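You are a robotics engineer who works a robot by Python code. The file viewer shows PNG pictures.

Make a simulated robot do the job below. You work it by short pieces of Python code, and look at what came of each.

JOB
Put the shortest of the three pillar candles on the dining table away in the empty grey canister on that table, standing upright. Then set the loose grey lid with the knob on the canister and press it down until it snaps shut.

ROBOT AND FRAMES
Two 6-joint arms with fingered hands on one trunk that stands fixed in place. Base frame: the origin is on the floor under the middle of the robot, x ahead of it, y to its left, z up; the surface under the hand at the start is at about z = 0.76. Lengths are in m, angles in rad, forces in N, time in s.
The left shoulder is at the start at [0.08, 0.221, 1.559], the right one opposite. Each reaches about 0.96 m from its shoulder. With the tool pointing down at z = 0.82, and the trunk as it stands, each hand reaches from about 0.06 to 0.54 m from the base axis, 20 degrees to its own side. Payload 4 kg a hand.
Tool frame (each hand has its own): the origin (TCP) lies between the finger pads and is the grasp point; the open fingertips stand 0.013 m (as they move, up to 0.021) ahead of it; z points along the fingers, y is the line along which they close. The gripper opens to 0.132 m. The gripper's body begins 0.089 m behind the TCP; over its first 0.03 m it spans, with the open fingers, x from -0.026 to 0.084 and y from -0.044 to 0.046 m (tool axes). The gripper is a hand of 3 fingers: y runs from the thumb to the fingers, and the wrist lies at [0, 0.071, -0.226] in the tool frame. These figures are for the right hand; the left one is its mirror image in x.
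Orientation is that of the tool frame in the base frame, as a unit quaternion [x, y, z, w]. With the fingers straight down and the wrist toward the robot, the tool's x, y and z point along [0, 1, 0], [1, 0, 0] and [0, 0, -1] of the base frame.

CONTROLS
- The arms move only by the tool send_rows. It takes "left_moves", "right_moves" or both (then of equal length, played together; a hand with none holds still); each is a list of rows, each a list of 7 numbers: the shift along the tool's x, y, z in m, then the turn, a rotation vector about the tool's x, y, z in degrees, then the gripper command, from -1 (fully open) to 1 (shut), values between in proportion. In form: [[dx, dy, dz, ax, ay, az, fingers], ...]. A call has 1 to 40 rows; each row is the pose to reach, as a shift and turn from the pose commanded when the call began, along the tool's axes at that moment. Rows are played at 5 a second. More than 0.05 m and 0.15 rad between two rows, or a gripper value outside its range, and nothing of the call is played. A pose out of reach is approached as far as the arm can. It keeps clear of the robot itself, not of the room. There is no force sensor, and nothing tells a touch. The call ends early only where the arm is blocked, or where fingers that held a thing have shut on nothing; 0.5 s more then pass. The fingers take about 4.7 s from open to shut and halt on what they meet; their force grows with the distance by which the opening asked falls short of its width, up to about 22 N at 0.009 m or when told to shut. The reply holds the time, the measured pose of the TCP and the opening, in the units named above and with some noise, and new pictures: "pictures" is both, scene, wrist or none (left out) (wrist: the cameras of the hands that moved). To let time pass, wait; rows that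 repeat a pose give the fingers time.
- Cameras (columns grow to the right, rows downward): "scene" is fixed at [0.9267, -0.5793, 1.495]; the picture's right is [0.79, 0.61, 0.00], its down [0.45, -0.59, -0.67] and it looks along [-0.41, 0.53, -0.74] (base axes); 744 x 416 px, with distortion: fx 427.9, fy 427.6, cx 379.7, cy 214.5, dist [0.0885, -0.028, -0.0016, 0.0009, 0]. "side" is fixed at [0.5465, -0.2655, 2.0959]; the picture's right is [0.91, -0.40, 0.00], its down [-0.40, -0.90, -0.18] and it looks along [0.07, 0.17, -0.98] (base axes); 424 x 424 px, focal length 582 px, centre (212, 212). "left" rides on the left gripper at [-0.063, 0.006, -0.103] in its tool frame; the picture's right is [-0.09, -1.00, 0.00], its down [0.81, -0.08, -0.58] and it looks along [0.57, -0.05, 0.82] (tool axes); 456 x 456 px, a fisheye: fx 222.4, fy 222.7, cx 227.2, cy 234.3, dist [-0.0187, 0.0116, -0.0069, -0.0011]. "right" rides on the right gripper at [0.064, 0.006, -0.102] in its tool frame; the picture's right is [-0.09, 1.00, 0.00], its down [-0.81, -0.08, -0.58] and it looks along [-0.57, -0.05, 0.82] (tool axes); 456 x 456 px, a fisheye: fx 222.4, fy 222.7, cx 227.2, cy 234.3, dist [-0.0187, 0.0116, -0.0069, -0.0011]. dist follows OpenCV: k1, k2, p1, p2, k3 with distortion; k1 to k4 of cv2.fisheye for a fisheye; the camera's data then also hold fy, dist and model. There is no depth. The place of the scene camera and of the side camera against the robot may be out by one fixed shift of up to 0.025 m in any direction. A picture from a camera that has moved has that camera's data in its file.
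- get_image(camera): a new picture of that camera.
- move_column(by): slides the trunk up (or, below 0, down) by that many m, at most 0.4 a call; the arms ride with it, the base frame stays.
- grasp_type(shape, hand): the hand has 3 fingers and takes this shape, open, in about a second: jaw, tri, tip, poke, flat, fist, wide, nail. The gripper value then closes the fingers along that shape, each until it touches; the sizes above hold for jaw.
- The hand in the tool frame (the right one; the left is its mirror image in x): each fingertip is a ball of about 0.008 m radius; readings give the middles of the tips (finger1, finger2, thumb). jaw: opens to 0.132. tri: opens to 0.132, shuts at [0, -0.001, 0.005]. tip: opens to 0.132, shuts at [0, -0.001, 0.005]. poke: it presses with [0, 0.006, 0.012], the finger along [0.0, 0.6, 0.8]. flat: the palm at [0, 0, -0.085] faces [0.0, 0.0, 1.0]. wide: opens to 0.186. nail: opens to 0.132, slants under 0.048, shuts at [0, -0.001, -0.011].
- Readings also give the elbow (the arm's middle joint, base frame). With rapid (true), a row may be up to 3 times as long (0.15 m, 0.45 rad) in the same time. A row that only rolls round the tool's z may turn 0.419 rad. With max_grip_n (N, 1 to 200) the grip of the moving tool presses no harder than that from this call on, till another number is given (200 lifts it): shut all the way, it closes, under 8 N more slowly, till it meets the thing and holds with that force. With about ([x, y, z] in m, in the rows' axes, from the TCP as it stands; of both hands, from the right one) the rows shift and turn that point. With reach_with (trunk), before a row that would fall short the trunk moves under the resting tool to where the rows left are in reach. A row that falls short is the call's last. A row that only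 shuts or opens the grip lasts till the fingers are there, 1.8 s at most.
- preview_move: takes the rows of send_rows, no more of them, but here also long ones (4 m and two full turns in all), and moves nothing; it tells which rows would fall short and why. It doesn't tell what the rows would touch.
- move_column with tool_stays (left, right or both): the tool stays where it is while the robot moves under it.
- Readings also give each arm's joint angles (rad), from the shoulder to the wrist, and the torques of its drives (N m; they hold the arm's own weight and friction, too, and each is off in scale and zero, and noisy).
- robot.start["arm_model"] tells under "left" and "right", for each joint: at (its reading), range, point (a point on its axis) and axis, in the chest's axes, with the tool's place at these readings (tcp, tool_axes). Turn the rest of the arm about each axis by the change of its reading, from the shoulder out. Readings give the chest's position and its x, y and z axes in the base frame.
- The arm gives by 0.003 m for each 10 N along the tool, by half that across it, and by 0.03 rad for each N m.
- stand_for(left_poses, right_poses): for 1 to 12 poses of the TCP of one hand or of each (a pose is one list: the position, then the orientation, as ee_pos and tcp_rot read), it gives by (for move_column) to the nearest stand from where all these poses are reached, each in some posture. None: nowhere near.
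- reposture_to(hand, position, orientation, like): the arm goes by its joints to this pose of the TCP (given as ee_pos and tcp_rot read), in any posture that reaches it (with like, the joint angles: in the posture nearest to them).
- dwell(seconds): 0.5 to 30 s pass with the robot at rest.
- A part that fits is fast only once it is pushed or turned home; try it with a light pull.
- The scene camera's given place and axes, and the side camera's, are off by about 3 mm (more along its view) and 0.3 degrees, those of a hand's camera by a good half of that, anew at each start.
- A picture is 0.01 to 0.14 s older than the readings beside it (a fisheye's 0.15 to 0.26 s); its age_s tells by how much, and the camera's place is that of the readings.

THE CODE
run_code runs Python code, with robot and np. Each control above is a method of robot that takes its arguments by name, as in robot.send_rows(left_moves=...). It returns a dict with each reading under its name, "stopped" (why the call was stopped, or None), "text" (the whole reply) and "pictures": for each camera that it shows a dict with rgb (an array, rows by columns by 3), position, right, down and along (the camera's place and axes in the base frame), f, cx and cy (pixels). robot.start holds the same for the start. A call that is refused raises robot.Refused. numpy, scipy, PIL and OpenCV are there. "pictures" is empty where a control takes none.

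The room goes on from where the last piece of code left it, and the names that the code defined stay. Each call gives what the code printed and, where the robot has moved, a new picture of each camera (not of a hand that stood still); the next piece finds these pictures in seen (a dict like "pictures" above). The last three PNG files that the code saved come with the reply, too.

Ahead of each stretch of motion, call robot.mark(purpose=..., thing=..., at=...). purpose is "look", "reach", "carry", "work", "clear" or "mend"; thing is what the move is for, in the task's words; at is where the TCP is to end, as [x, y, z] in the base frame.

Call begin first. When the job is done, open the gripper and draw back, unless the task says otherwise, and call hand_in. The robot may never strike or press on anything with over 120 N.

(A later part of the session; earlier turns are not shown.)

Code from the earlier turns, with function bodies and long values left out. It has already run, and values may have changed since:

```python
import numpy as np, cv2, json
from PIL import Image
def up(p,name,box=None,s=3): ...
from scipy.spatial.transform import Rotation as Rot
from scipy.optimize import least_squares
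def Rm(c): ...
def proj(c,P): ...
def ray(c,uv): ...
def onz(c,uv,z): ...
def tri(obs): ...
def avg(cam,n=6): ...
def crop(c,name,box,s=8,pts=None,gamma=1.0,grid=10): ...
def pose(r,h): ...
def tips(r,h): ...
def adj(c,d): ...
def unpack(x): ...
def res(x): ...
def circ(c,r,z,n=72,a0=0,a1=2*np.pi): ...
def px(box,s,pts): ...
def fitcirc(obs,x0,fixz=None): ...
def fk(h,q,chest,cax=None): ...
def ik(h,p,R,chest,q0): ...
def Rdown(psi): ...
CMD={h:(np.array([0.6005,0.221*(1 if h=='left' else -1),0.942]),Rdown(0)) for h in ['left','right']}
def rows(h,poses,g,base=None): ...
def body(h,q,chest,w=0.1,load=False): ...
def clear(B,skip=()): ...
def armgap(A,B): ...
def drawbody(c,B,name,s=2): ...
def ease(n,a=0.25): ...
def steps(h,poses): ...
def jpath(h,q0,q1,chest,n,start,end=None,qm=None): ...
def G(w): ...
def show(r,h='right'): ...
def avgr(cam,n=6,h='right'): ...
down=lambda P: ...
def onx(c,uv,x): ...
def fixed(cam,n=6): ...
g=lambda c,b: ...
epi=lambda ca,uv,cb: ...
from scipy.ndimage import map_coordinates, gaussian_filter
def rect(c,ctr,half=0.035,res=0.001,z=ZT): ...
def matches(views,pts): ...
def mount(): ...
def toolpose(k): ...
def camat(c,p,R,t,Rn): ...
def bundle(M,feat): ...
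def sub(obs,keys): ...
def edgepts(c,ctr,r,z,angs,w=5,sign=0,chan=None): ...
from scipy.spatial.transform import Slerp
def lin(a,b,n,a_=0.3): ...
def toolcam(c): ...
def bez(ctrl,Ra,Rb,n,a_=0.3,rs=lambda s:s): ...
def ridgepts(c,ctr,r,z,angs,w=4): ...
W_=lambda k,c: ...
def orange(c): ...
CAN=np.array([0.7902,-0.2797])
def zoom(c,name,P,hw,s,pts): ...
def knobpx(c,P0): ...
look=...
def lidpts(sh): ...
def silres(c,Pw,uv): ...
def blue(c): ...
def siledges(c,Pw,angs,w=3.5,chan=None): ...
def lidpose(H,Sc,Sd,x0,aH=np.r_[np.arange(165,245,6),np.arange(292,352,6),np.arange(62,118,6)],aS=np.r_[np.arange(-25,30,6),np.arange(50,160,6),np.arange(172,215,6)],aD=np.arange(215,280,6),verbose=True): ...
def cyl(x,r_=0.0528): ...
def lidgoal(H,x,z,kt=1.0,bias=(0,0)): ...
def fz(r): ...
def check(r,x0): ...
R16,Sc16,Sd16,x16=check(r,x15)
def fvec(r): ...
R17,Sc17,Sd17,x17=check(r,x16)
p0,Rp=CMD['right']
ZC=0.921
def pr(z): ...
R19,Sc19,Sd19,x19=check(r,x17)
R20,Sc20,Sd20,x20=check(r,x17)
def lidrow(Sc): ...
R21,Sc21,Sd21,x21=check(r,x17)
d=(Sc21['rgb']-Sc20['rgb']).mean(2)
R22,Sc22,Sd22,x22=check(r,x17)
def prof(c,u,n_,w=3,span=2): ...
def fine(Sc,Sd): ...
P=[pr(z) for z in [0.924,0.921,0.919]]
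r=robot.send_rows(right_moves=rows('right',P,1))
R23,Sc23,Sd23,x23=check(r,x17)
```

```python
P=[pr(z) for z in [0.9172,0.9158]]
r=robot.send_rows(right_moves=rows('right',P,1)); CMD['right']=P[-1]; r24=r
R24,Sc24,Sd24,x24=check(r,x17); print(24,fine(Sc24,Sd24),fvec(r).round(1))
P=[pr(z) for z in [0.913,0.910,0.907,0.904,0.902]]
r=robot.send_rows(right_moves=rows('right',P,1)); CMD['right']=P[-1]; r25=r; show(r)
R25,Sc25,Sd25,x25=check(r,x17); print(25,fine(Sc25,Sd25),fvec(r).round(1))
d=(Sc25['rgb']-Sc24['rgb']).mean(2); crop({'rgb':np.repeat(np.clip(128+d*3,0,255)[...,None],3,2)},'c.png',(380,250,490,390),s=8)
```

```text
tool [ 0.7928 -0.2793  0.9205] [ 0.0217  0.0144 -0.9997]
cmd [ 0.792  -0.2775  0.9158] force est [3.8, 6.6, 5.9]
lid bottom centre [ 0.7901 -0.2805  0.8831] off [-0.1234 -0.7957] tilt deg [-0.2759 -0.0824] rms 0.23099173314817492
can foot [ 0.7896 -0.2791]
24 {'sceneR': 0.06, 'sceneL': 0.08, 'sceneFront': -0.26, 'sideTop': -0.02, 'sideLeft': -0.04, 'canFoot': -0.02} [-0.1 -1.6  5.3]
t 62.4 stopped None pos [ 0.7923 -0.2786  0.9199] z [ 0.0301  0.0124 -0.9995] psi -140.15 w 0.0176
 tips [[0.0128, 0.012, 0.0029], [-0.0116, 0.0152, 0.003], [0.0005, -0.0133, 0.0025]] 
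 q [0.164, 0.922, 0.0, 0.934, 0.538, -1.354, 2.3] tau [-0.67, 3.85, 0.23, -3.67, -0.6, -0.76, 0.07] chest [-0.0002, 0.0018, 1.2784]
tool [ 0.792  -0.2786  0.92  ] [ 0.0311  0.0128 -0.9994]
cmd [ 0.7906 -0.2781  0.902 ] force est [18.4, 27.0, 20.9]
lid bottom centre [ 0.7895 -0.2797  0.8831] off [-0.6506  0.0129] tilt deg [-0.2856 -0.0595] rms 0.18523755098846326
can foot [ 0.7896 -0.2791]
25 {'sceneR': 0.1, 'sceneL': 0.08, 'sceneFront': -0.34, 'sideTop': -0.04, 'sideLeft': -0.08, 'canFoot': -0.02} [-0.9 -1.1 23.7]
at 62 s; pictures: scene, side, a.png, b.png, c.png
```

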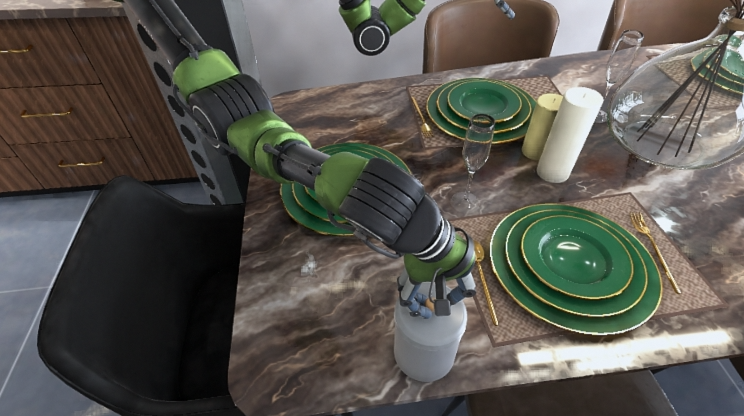

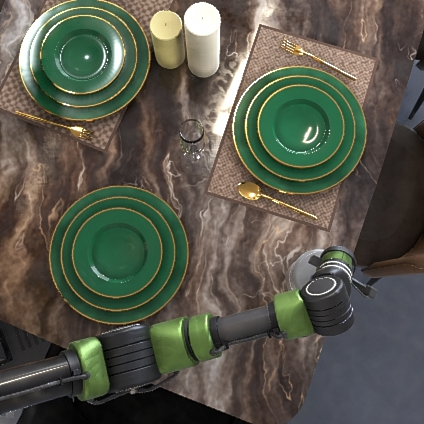

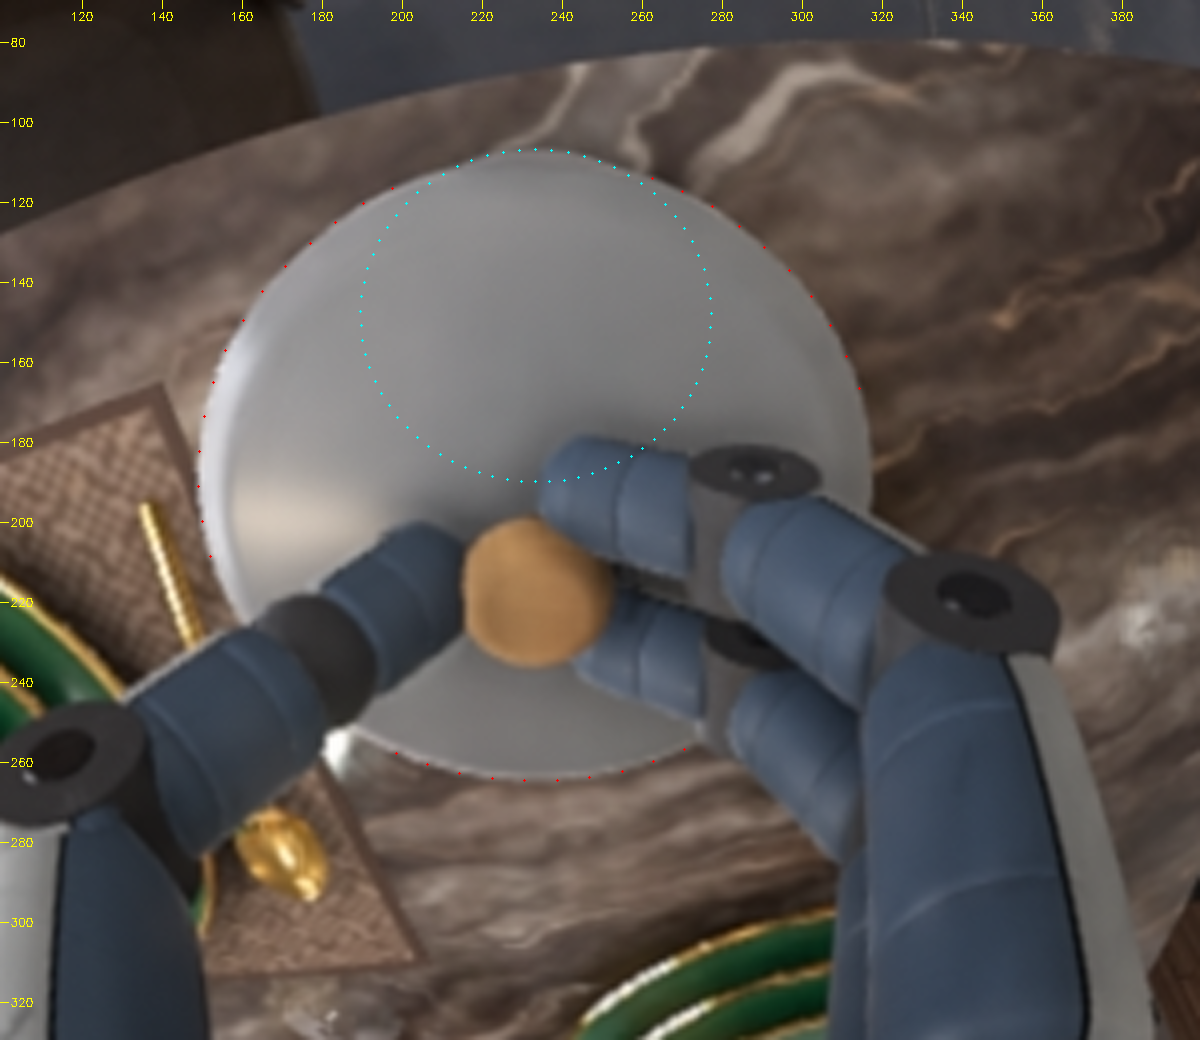

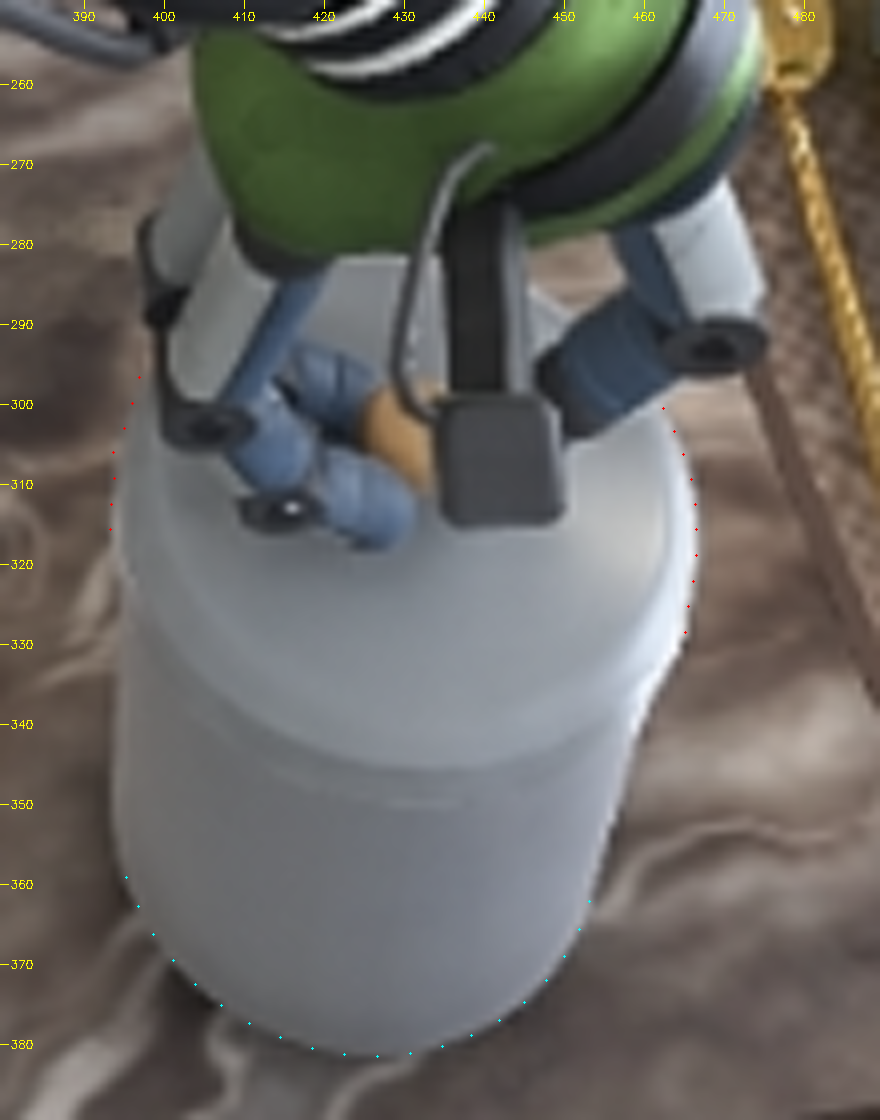

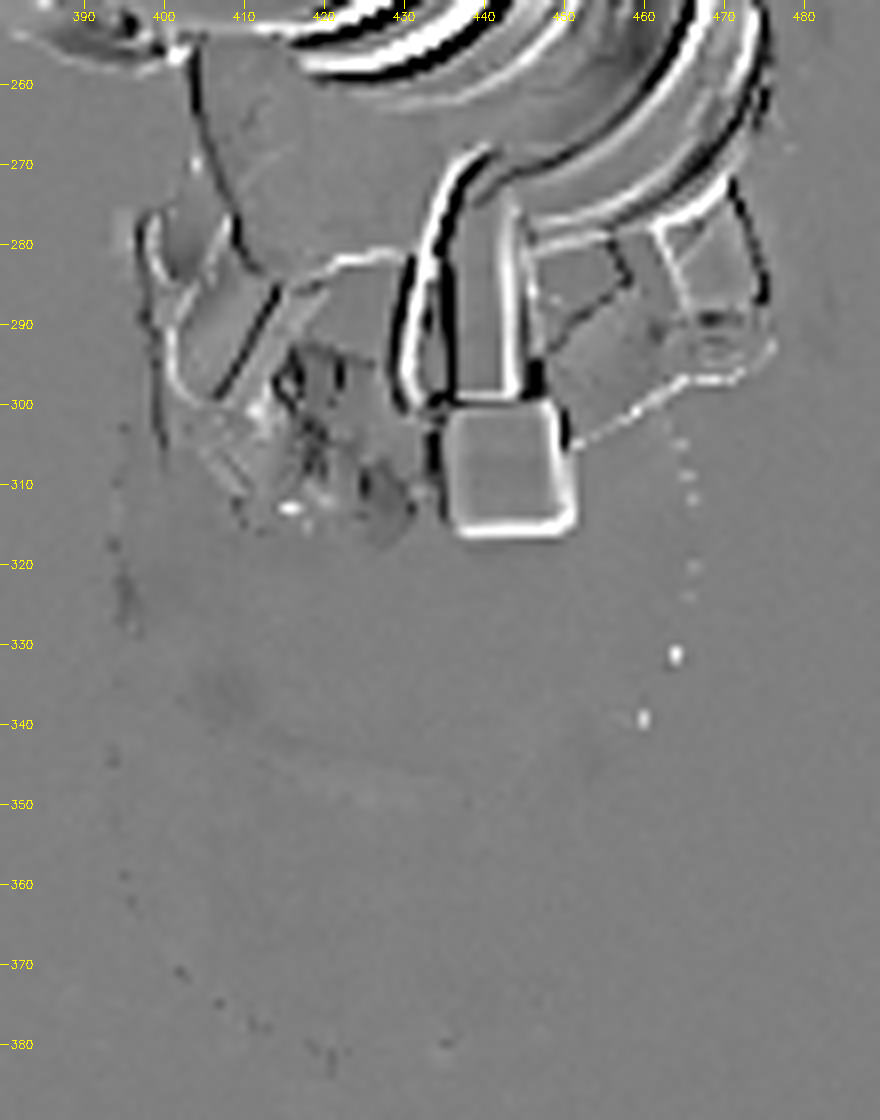

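```python
c=np.array([0.7921,-0.2778])
log=[]
for zs in [[0.906,0.911,0.915,0.918,0.9195],[0.9205],[0.9213],[0.9221],[0.9229],[0.9237]]:
    P=[pr(z) for z in zs]
    r=robot.send_rows(right_moves=rows('right',P,1)); CMD['right']=P[-1]
    H,Sc,Sd=look(r); f=fine(Sc,Sd); F=fvec(r); log.append((zs[-1],r,H,Sc,Sd))
    print(zs[-1],r['time_s'],f,F.round(1),r['right_joint torques'],np.round(knobpx(toolcam(H),np.array([0,0.002,0.003]))[0],2))
    if f['sceneR']>0.25 or f['sceneFront']<-0.6 or F[2]<-1.6: break
```

```text
tool [ 0.7924 -0.2787  0.9203] [ 0.0209  0.0143 -0.9997]
0.9195 63.6 {'sceneR': 0.1, 'sceneL': 0.12, 'sceneFront': -0.32, 'sideTop': -0.04, 'sideLeft': -0.02, 'canFoot': -0.02} [ 0.2 -1.4  4.1] [-0.79, 14.63, -0.08, 5.08, 0.54, 0.08, 0.13] [233.23 218.02]
tool [ 0.7925 -0.2786  0.9204] [ 0.0206  0.0145 -0.9997]
0.9205 64.0 {'sceneR': 0.1, 'sceneL': 0.1, 'sceneFront': -0.32, 'sideTop': -0.06, 'sideLeft': -0.06, 'canFoot': -0.02} [ 1.2 -1.6  0.7] [-0.41, 16.1, 0.19, 6.21, 0.86, 0.04, 0.22] [233.34 217.86]
tool [ 0.7921 -0.2784  0.9207] [ 0.0205  0.0162 -0.9997]
0.9213 64.5 {'sceneR': 0.02, 'sceneL': 0.0, 'sceneFront': -0.48, 'sideTop': -0.12, 'sideLeft': 0.22, 'canFoot': -0.08} [ 1.7 -0.7 -0.5] [0.52, 16.78, 0.41, 6.53, 0.81, 0.04, 0.2] [233.34 217.78]
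tool [ 0.7924 -0.278   0.9215] [ 0.0203  0.0163 -0.9997]
0.9221 65.5 {'sceneR': 0.18, 'sceneL': 0.08, 'sceneFront': -0.68, 'sideTop': -0.2, 'sideLeft': 0.12, 'canFoot': -0.06} [-0.6  0.1  1.6] [0.41, 17.11, 0.51, 5.97, 0.43, 0.38, -0.17] [233.33 217.83]
at 65 s; pictures: scene, side
```

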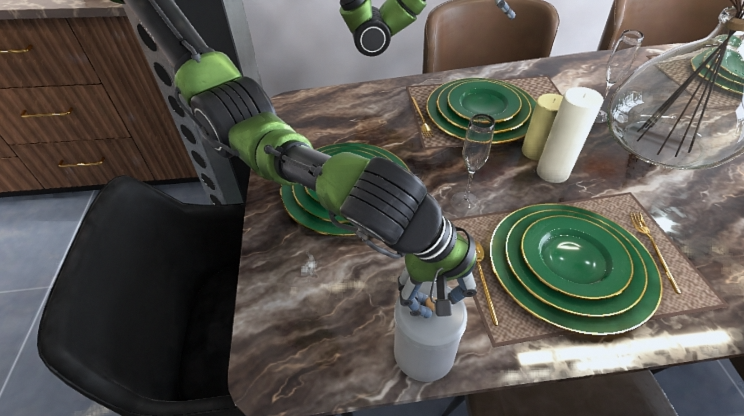

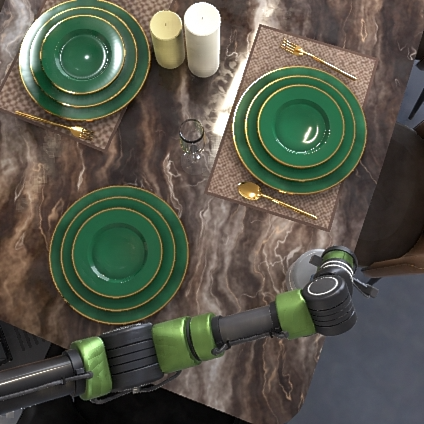

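```python
def dimg(A,B,box,s,g=5):
    x0,y0,x1,y1=box; d=(B['rgb']-A['rgb']).mean(2)[y0:y1,x0:x1]; return cv2.resize(np.clip(128+g*d,0,255).astype(np.uint8),None,fx=s,fy=s,interpolation=cv2.INTER_CUBIC)
Image.fromarray(np.hstack([dimg(log[i][3],log[i+1][3],(380,250,490,390),4.5) for i in range(3)])).save('a.png')
Image.fromarray(np.hstack([dimg(log[i][4],log[i+1][4],(275,235,345,305),7) for i in range(3)])).save('b.png')
Image.fromarray(np.hstack([dimg(log[i][2],log[i+1][2],(100,70,380,330),1.8) for i in range(3)])).save('c.png')
for n_ in [21,22,23,24,25]: print(n_,np.round(knobpx(toolcam(globals()[f'R{n_}']),np.array([0,0.002,0.003]))[0],2),globals()[f'r{n_}']['right_joint torques'])
for z,r,H,Sc,Sd in log: print(z,r['right_joint angles'],r['chest position'],r['chest axes'][0]); lidpose(H,Sc,Sd,x25,aS=np.r_[np.arange(-25,25,5),np.arange(180,215,5)])
```

```text
21 [233.34 217.8 ] [0.46, 17.79, 0.59, 7.03, 0.44, 0.29, -0.04]
22 [233.36 217.76] [0.39, 17.86, 0.26, 6.31, 0.85, 0.41, -0.09]
23 [233.4  217.75] [0.41, 16.1, 0.21, 6.07, 0.64, 0.28, -0.11]
24 [233.37 217.75] [-0.8, 14.29, 0.31, 4.34, 0.58, 0.05, 0.08]
25 [232.7  218.07] [-0.67, 3.85, 0.23, -3.67, -0.6, -0.76, 0.07]
0.9195 [0.162, 0.92, 0.0, 0.949, 0.534, -1.372, 2.311] [0.0018, 0.0008, 1.2788] [1.0, 0.0, -0.0024]
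lid bottom centre [ 0.7897 -0.2798  0.8833] off [-0.5154 -0.1074] tilt deg [-0.1937  0.0403] rms 0.16716819947016165
0.9205 [0.162, 0.918, 0.0, 0.953, 0.534, -1.374, 2.313] [0.0043, 0.0007, 1.2789] [1.0, 0.0, -0.0029]
lid bottom centre [ 0.7897 -0.2798  0.8832] off [-0.4859 -0.0808] tilt deg [-0.1875 -0.0377] rms 0.18010032358110595
0.9213 [0.162, 0.915, 0.0, 0.96, 0.536, -1.377, 2.314] [0.0048, 0.0007, 1.2789] [1.0, 0.0, -0.0032]
lid bottom centre [ 0.7894 -0.2796  0.8835] off [-0.8372  0.0503] tilt deg [-0.2701 -0.0404] rms 0.18277729682182078
0.9221 [0.164, 0.92, 0.0, 0.955, 0.536, -1.377, 2.314] [0.0044, 0.0009, 1.279] [1.0, 0.0, -0.003]
lid bottom centre [ 0.7897 -0.2792  0.8841] off [-0.5078  0.5087] tilt deg [-0.2472 -0.1222] rms 0.22068662579003823
at 65 s; pictures: a.png, b.png, c.png
```

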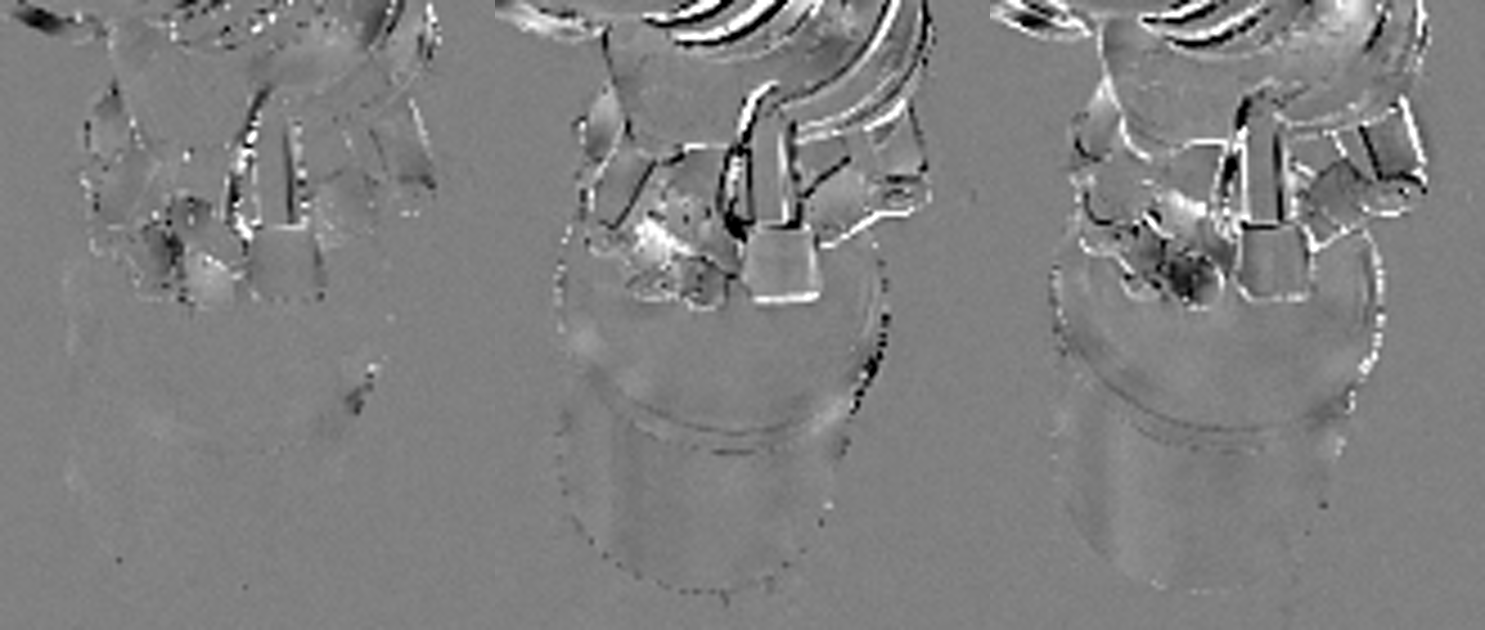

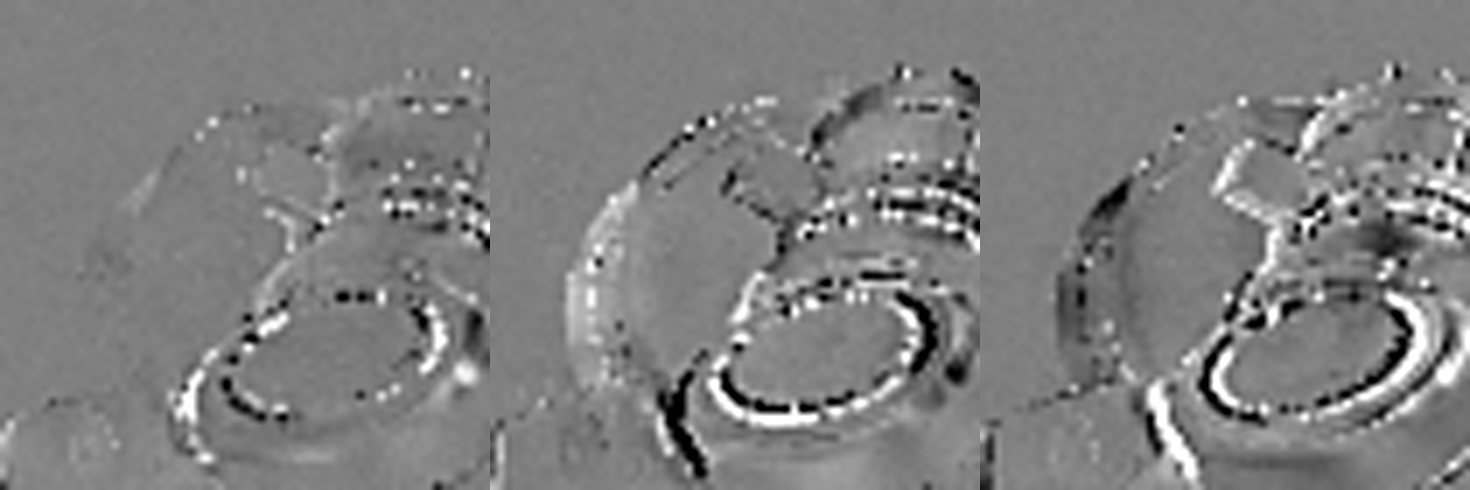

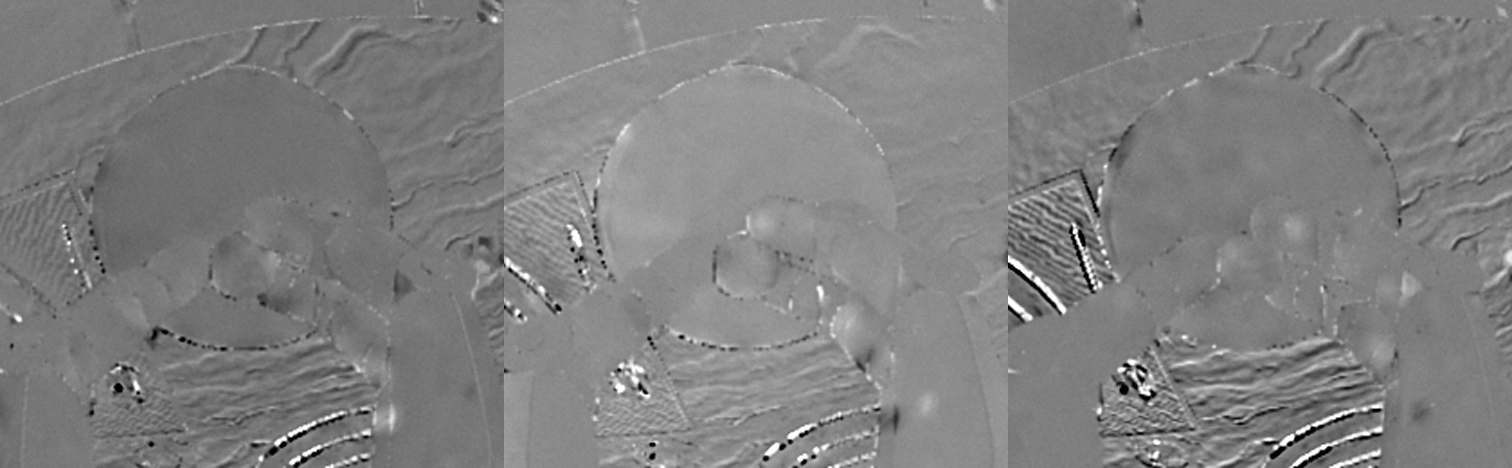

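```python
c=np.array([0.7926,-0.2782])
def pr(z): 
    d=max(0,ZC-z); return (np.array([c[0]-0.07*d,c[1]-0.025*d,z]),Rp)
robot.mark(purpose='work',thing='grey lid on the canister',at=[0.792,-0.278,0.917])
for zs in [[0.918,0.912,0.905,0.898,0.892,0.887,0.883],[0.879,0.875,0.872]]:
    P=[pr(z) for z in zs]
    r=robot.send_rows(right_moves=rows('right',P,1)); CMD['right']=P[-1]; show(r)
    R26,Sc26,Sd26,x26=check(r,x17); F=fvec(r); f=fine(Sc26,Sd26); print(f,F.round(1),r['chest axes'][0]); r26=r
    if r['stopped']: print(r['text']); break
    if f['sceneFront']>0.3 or np.hypot(F[0],F[1])>0.25*F[2] or R26['tool'][0][2]<0.915: break
d=(Sc26['rgb']-Sc25['rgb']).mean(2); crop({'rgb':np.repeat(np.clip(128+d*3,0,255)[...,None],3,2)},'c.png',(380,250,490,390),s=8)
```

```text
t 67.4 stopped None pos [ 0.7918 -0.2773  0.9185] z [ 0.0434  0.0173 -0.9989] psi -140.04 w 0.0211
 tips [[0.0123, 0.0127, 0.0015], [-0.0122, 0.0155, 0.0019], [0.0005, -0.0133, 0.0025]] 
 q [0.168, 0.923, 0.0, 0.916, 0.55, -1.333, 2.285] tau [-0.52, -9.35, 0.34, -13.14, -3.22, -1.46, -0.39] chest [-0.0057, 0.0037, 1.2793]
tool [ 0.792  -0.2778  0.9193] [ 0.0449  0.0171 -0.9988]
cmd [ 0.7899 -0.2792  0.883 ] force est [36.8, 50.9, 33.3]
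lid bottom centre [ 0.7896 -0.2788  0.8834] off [-0.5513  0.915 ] tilt deg [-0.1928  0.0168] rms 0.3110647251169692
can foot [ 0.7896 -0.279 ]
{'sceneR': 0.14, 'sceneL': 0.14, 'sceneFront': -0.3, 'sideTop': -0.16, 'sideLeft': -0.02, 'canFoot': -0.02} [-3.9  2.1 48.1] [1.0, 0.0, 0.0045]
t 68.2 stopped stopped in row 3 (right hand): the arm was blocked; the commanded pose is now the measured one pos [ 0.7962 -0.2792  0.9189] z [ 0.036   0.0251 -0.999 ] psi -140.2 w 0.0194
 tips [[0.0123, 0.0109, 0.0034], [-0.0112, 0.015, 0.0035], [0.0005, -0.0133, 0.0025]] 
 q [0.168, 0.93, 0.0, 0.92, 0.553, -1.347, 2.293] tau [0.07, 10.55, 0.34, 1.13, -0.82, 0.44, -0.54] chest [0.0012, 0.0015, 1.2777]
tool [ 0.797  -0.2791  0.9192] [ 0.036   0.0242 -0.9991]
cmd [ 0.7892 -0.2794  0.872 ] force est [9.0, 14.7, -1.5]
lid bottom centre [ 0.7935 -0.2802  0.8829] off [ 3.3117 -0.5465] tilt deg [-0.2714  0.7739] rms 0.3564629447789325
can foot [ 0.794  -0.2798]
{'sceneR': 2.54, 'sceneL': 1.94, 'sceneFront': 1.96, 'sideTop': -0.12, 'sideLeft': 2.28, 'canFoot': 0.64} [-4.3  1.4 15. ] [1.0, 0.0001, -0.0012]
time_s: 68.2
left_ee_pos: [0.485, 0.6409, 1.0164]
left_tcp_rot: [0.316, 0.776, 0.507, 0.206]
left_grip_width: 0.132
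left_shape: jaw
left_fingertips: [[-0.0118, 0.0739, 0.0054], [0.0123, 0.0739, 0.0051], [-0.0004, -0.0752, 0.0036]]
left_joint angles: [0.803, 0.325, 0.0, 2.121, 0.003, -1.984, -0.005]
left_joint torques: [0.95, 14.22, -0.94, 6.03, 0.08, 0.42, -0.1]
left_elbow: [0.1878, 0.3354, 0.9326]
right_ee_pos: [0.7962, -0.2792, 0.9189]
right_tcp_rot: [0.905, -0.424, 0.011, -0.019]
right_grip_width: 0.0194
right_shape: jaw
right_fingertips: [[0.0123, 0.0109, 0.0034], [-0.0112, 0.015, 0.0035], [0.0005, -0.0133, 0.0025]]
right_joint angles: [0.168, 0.93, 0.0, 0.92, 0.553, -1.347, 2.293]
right_joint torques: [0.07, 10.55, 0.34, 1.13, -0.82, 0.44, -0.54]
right_elbow: [0.3974, -0.2742, 1.0823]
right joints allow a turn about the tool's z of: [0.524, -0.698]
trunk travel left (down, up): [-0.532, 0.308]
chest position: [0.0012, 0.0015, 1.2777]
chest axes: [[1.0, 0.0001, -0.0012], [-0.0001, 1.0, -0.001], [0.0012, 0.001, 1.0]]
stopped in row 3 (right hand): the arm was blocked; the commanded pose is now the measured one
at 68 s; pictures: scene, right, side, a.png, b.png, c.png
```

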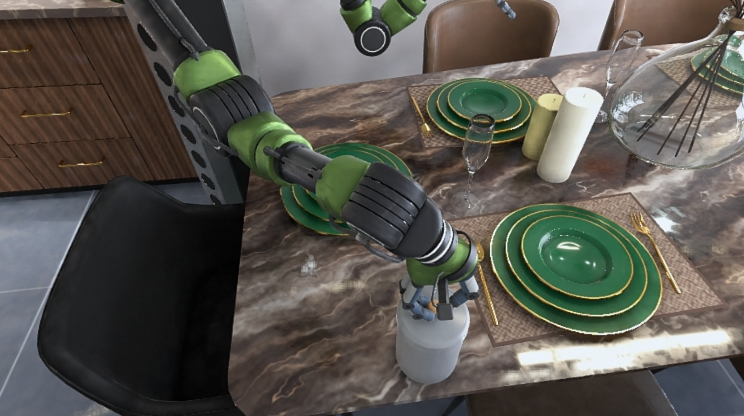

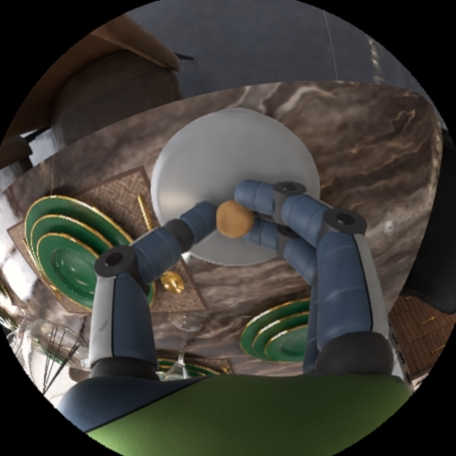

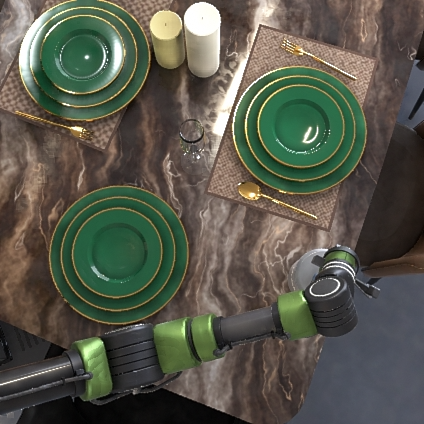

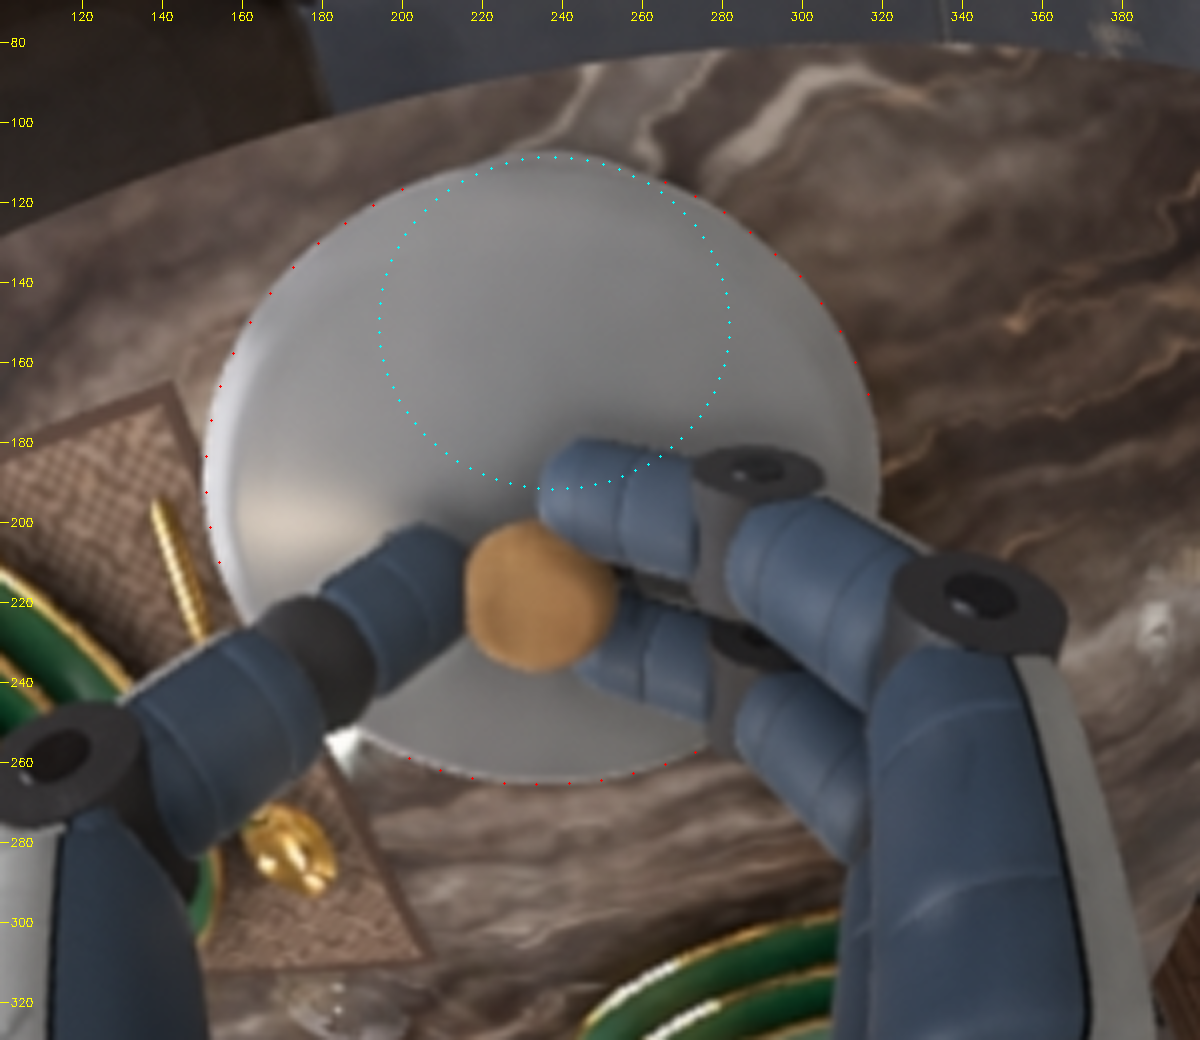

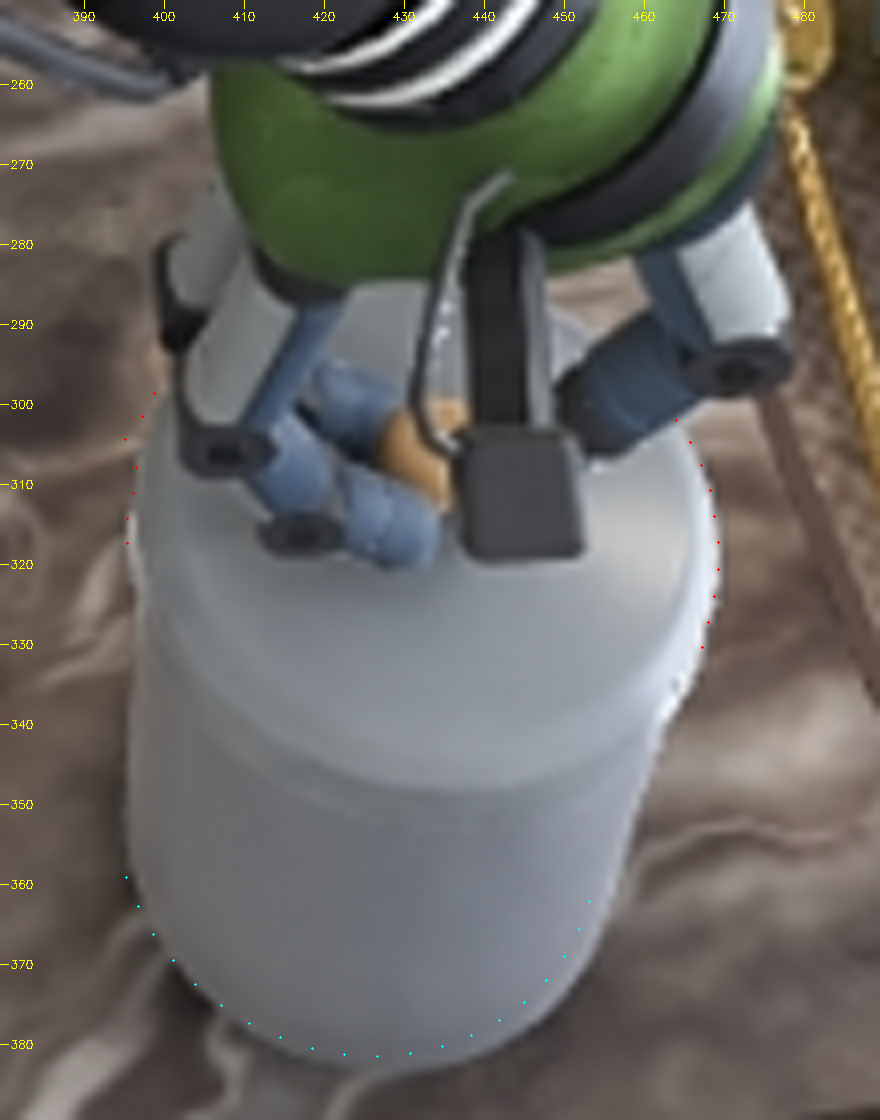

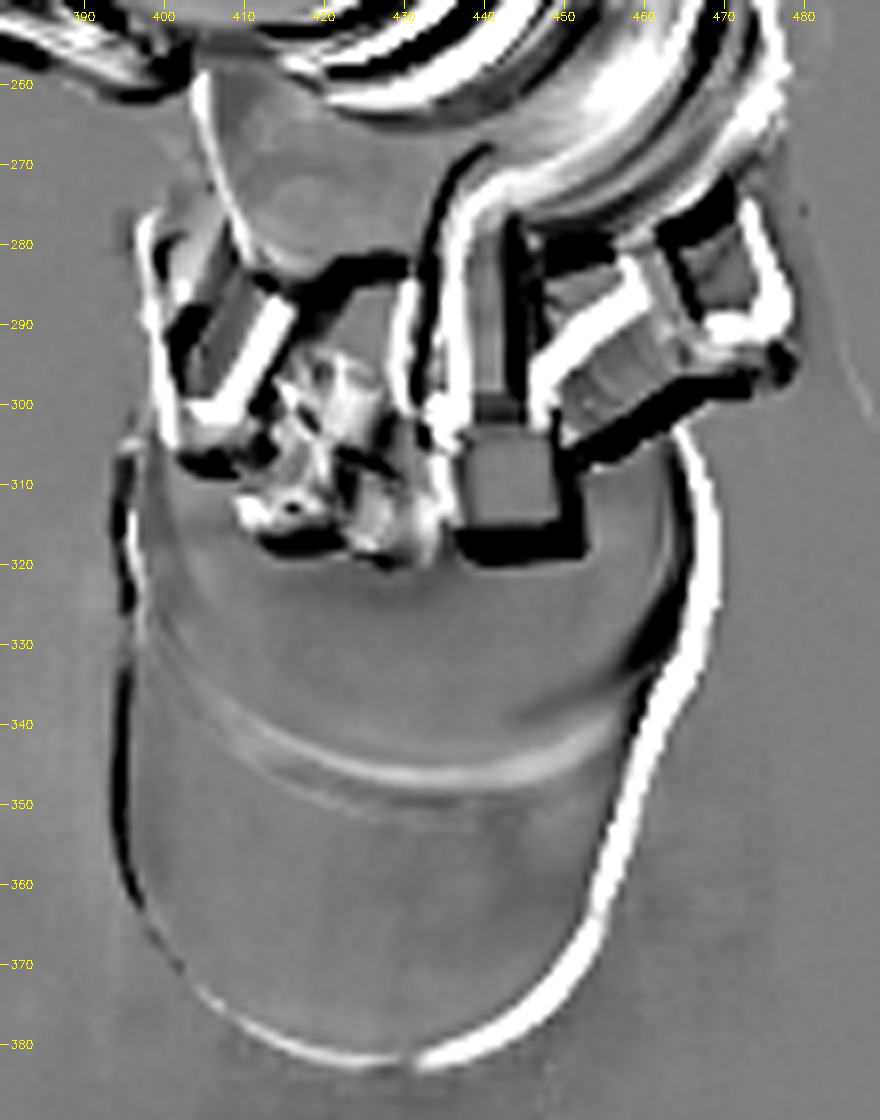

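```python
from scipy.ndimage import spline_filter
def fine(Sc,Sd,Sr,Dr):
    out=[]
    for c_,ref,box,ax in [(Sc,Sr,(464,310,474,326),1),(Sc,Sr,(391,308,400,320),1),(Sc,Sr,(424,343,446,351),0),(Sd,Dr,(313,243,322,254),0),(Sc,Sr,(417,377,437,387),0),(Sc,Sr,(452,352,463,364),1)]:
        x0,y0,x1,y1=box; A=gaussian_filter(ref['rgb'].mean(2),0.7); B=spline_filter(gaussian_filter(c_['rgb'].mean(2),0.7)); Y,X=np.mgrid[y0:y1,x0:x1]; a=A[Y,X].ravel()
        ds=np.arange(-4,4,0.02); best=[np.corrcoef(a,map_coordinates(B,[Y+d*(ax==0),X+d*(ax==1)],order=3,prefilter=False).ravel())[0,1] for d in ds]
        out.append(round(float(ds[np.argmax(best)]),2))
    return dict(zip(['lidR','lidL','lidFront','lidSideTop','canFoot','canR'],out))
CAN=CAN+[0.0042,-0.0006]
CMD['right']=(np.array([0.797,-0.2791,0.9075]),R26['tool'][1]); Rq=CMD['right'][1]
log2=[]
for zs in [[0.911,0.915,0.918],[0.9205,0.9225]]:
    P=[(np.array([0.7965,-0.2791,z]),Rq) for z in zs]
    r=robot.send_rows(right_moves=rows('right',P,1)); CMD['right']=P[-1]
    H,Sc,Sd=look(r); f=fine(Sc,Sd,Sc26,Sd26); F=fvec(r); log2.append((zs[-1],r,H,Sc,Sd))
    print(zs[-1],r['time_s'],f,F.round(1),r['right_joint torques'],r['chest axes'][0],np.round(knobpx(toolcam(H),np.array([0,0.002,0.003]))[0],2))
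    if f['lidFront']<-0.7 or F[2]<-2: break
Image.fromarray(np.hstack([dimg(Sc26,l[3],(380,250,490,390),5) for l in log2])).save('a.png')
```

```text
tool [ 0.7974 -0.2796  0.9257] [ 0.0413  0.0169 -0.999 ]
0.918 69.5 {'lidR': 0.52, 'lidL': 0.08, 'lidFront': -0.86, 'lidSideTop': 0.14, 'canFoot': 0.3, 'canR': 0.18} [ 0.3  0.1 -0.2] [0.22, 16.96, 0.28, 7.06, 0.45, 0.28, -0.06] [1.0, 0.0, -0.003] [233.26 217.89]
at 69 s; pictures: scene, right, side, a.png
```

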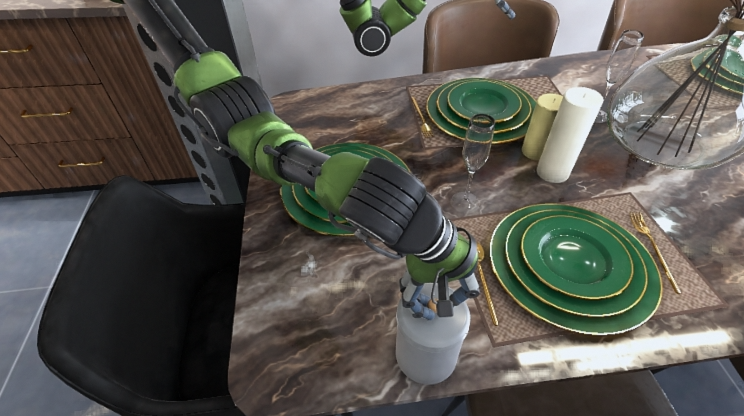

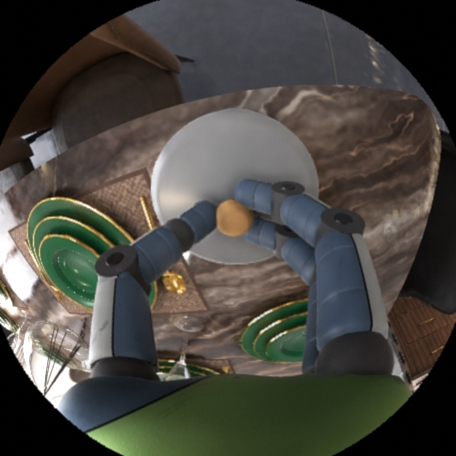

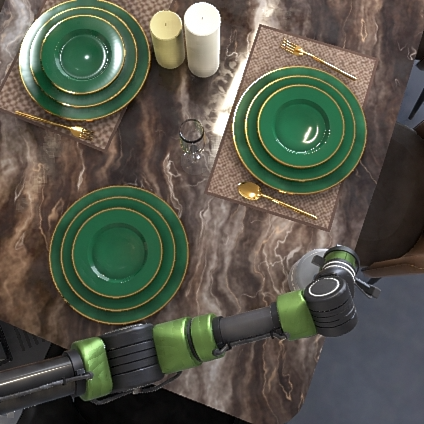

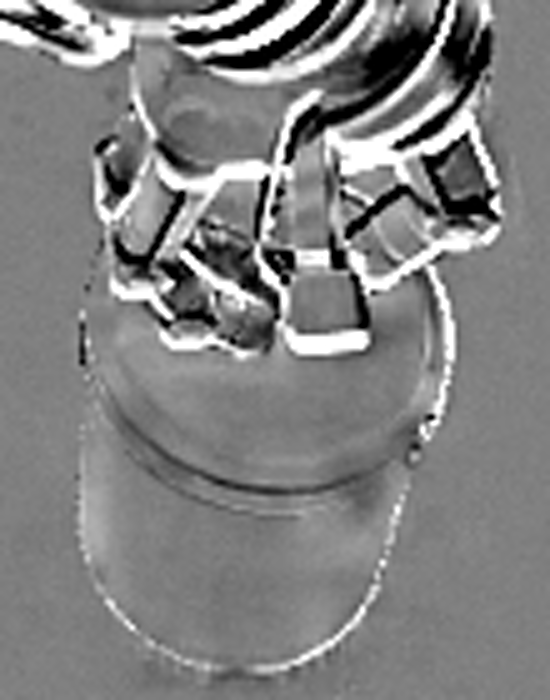

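```python
r27=log2[-1][1]
R27,Sc27,Sd27,x27=check(r27,np.r_[CAN,0.887,0,0])
def canfoot(Sc):
    e=siledges(Sc,cyl(CAN),np.arange(30,160,5)); return least_squares(lambda y:silres(Sc,cyl(y,0.0533),e),CAN,x_scale=0.001,loss='soft_l1',f_scale=0.3).x
seat0=np.mean([x16[:2],x17[:2],x19[:2],x20[:2],x24[:2],x25[:2]],0); print('seat before',seat0)
CAN=seat0+canfoot(Sc27)-[0.78955,-0.2792]; print('seat now',CAN)
CMD['right']=R27['tool']; p0,R0=CMD['right']; g=lidgoal(R27,x27,0.899,0.8); print(g[0],g[1].apply([0,0,1]))
sl=Slerp([0,1],Rot.concatenate([R0,g[1]]))
zs=[0.929,0.936,0.947,0.960,0.972,0.980,0.982,0.978,0.969,0.958,0.948,0.941,g[0][2]]; ss=np.clip((np.arange(len(zs))-1)/7,0,1)
P=[(np.r_[p0[:2]+(g[0][:2]-p0[:2])*s_,z],sl(s_)) for z,s_ in zip(zs,ss)]
robot.mark(purpose='mend',thing='grey lid on the canister',at=[float(g[0][0]),float(g[0][1]),0.92])
r=robot.send_rows(right_moves=rows('right',P,1)); CMD['right']=P[-1]; show(r); r28=r
R28,Sc28,Sd28,x28=check(r,np.r_[CAN,0.899,0,0]); print(fvec(r))
```

```text
tool [ 0.7974 -0.2796  0.9257] [ 0.0413  0.0169 -0.999 ]
cmd [ 0.7965 -0.2791  0.918 ] force est [0.1, -0.4, 1.4]
lid bottom centre [ 0.7947 -0.2809  0.8883] off [ 0.2942 -0.6033] tilt deg [-0.53   -0.1373] rms 0.25871403155069395
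can foot [ 0.7947 -0.2805]
seat before [ 0.7896 -0.2798]
seat now [ 0.7948 -0.2812]
[ 0.7975 -0.2801  0.9363] [ 0.0394  0.0243 -0.9989]
t 72.6 stopped None pos [ 0.796  -0.2813  0.9345] z [ 0.0379  0.0242 -0.999 ] psi -140.2 w 0.0171
 tips [[0.0123, 0.0109, 0.0034], [-0.012, 0.0142, 0.0039], [0.0005, -0.0133, 0.0025]] 
 q [0.169, 0.934, 0.0, 0.962, 0.548, -1.384, 2.313] tau [0.08, 17.57, 0.19, 6.53, 0.54, 0.37, -0.13] chest [0.0053, -0.001, 1.2779]
tool [ 0.7966 -0.2818  0.9346] [ 0.0376  0.0232 -0.999 ]
cmd [ 0.7975 -0.2801  0.9363] force est [-0.8, 1.0, -0.2]
lid bottom centre [ 0.7941 -0.2827  0.8972] off [-0.6891 -1.5769] tilt deg [-0.0733 -0.2857] rms 0.3374007254263889
can foot [ 0.7947 -0.2805]
[-0.3498 -0.2151  0.4071]
at 73 s; pictures: scene, right, side, a.png, b.png
```

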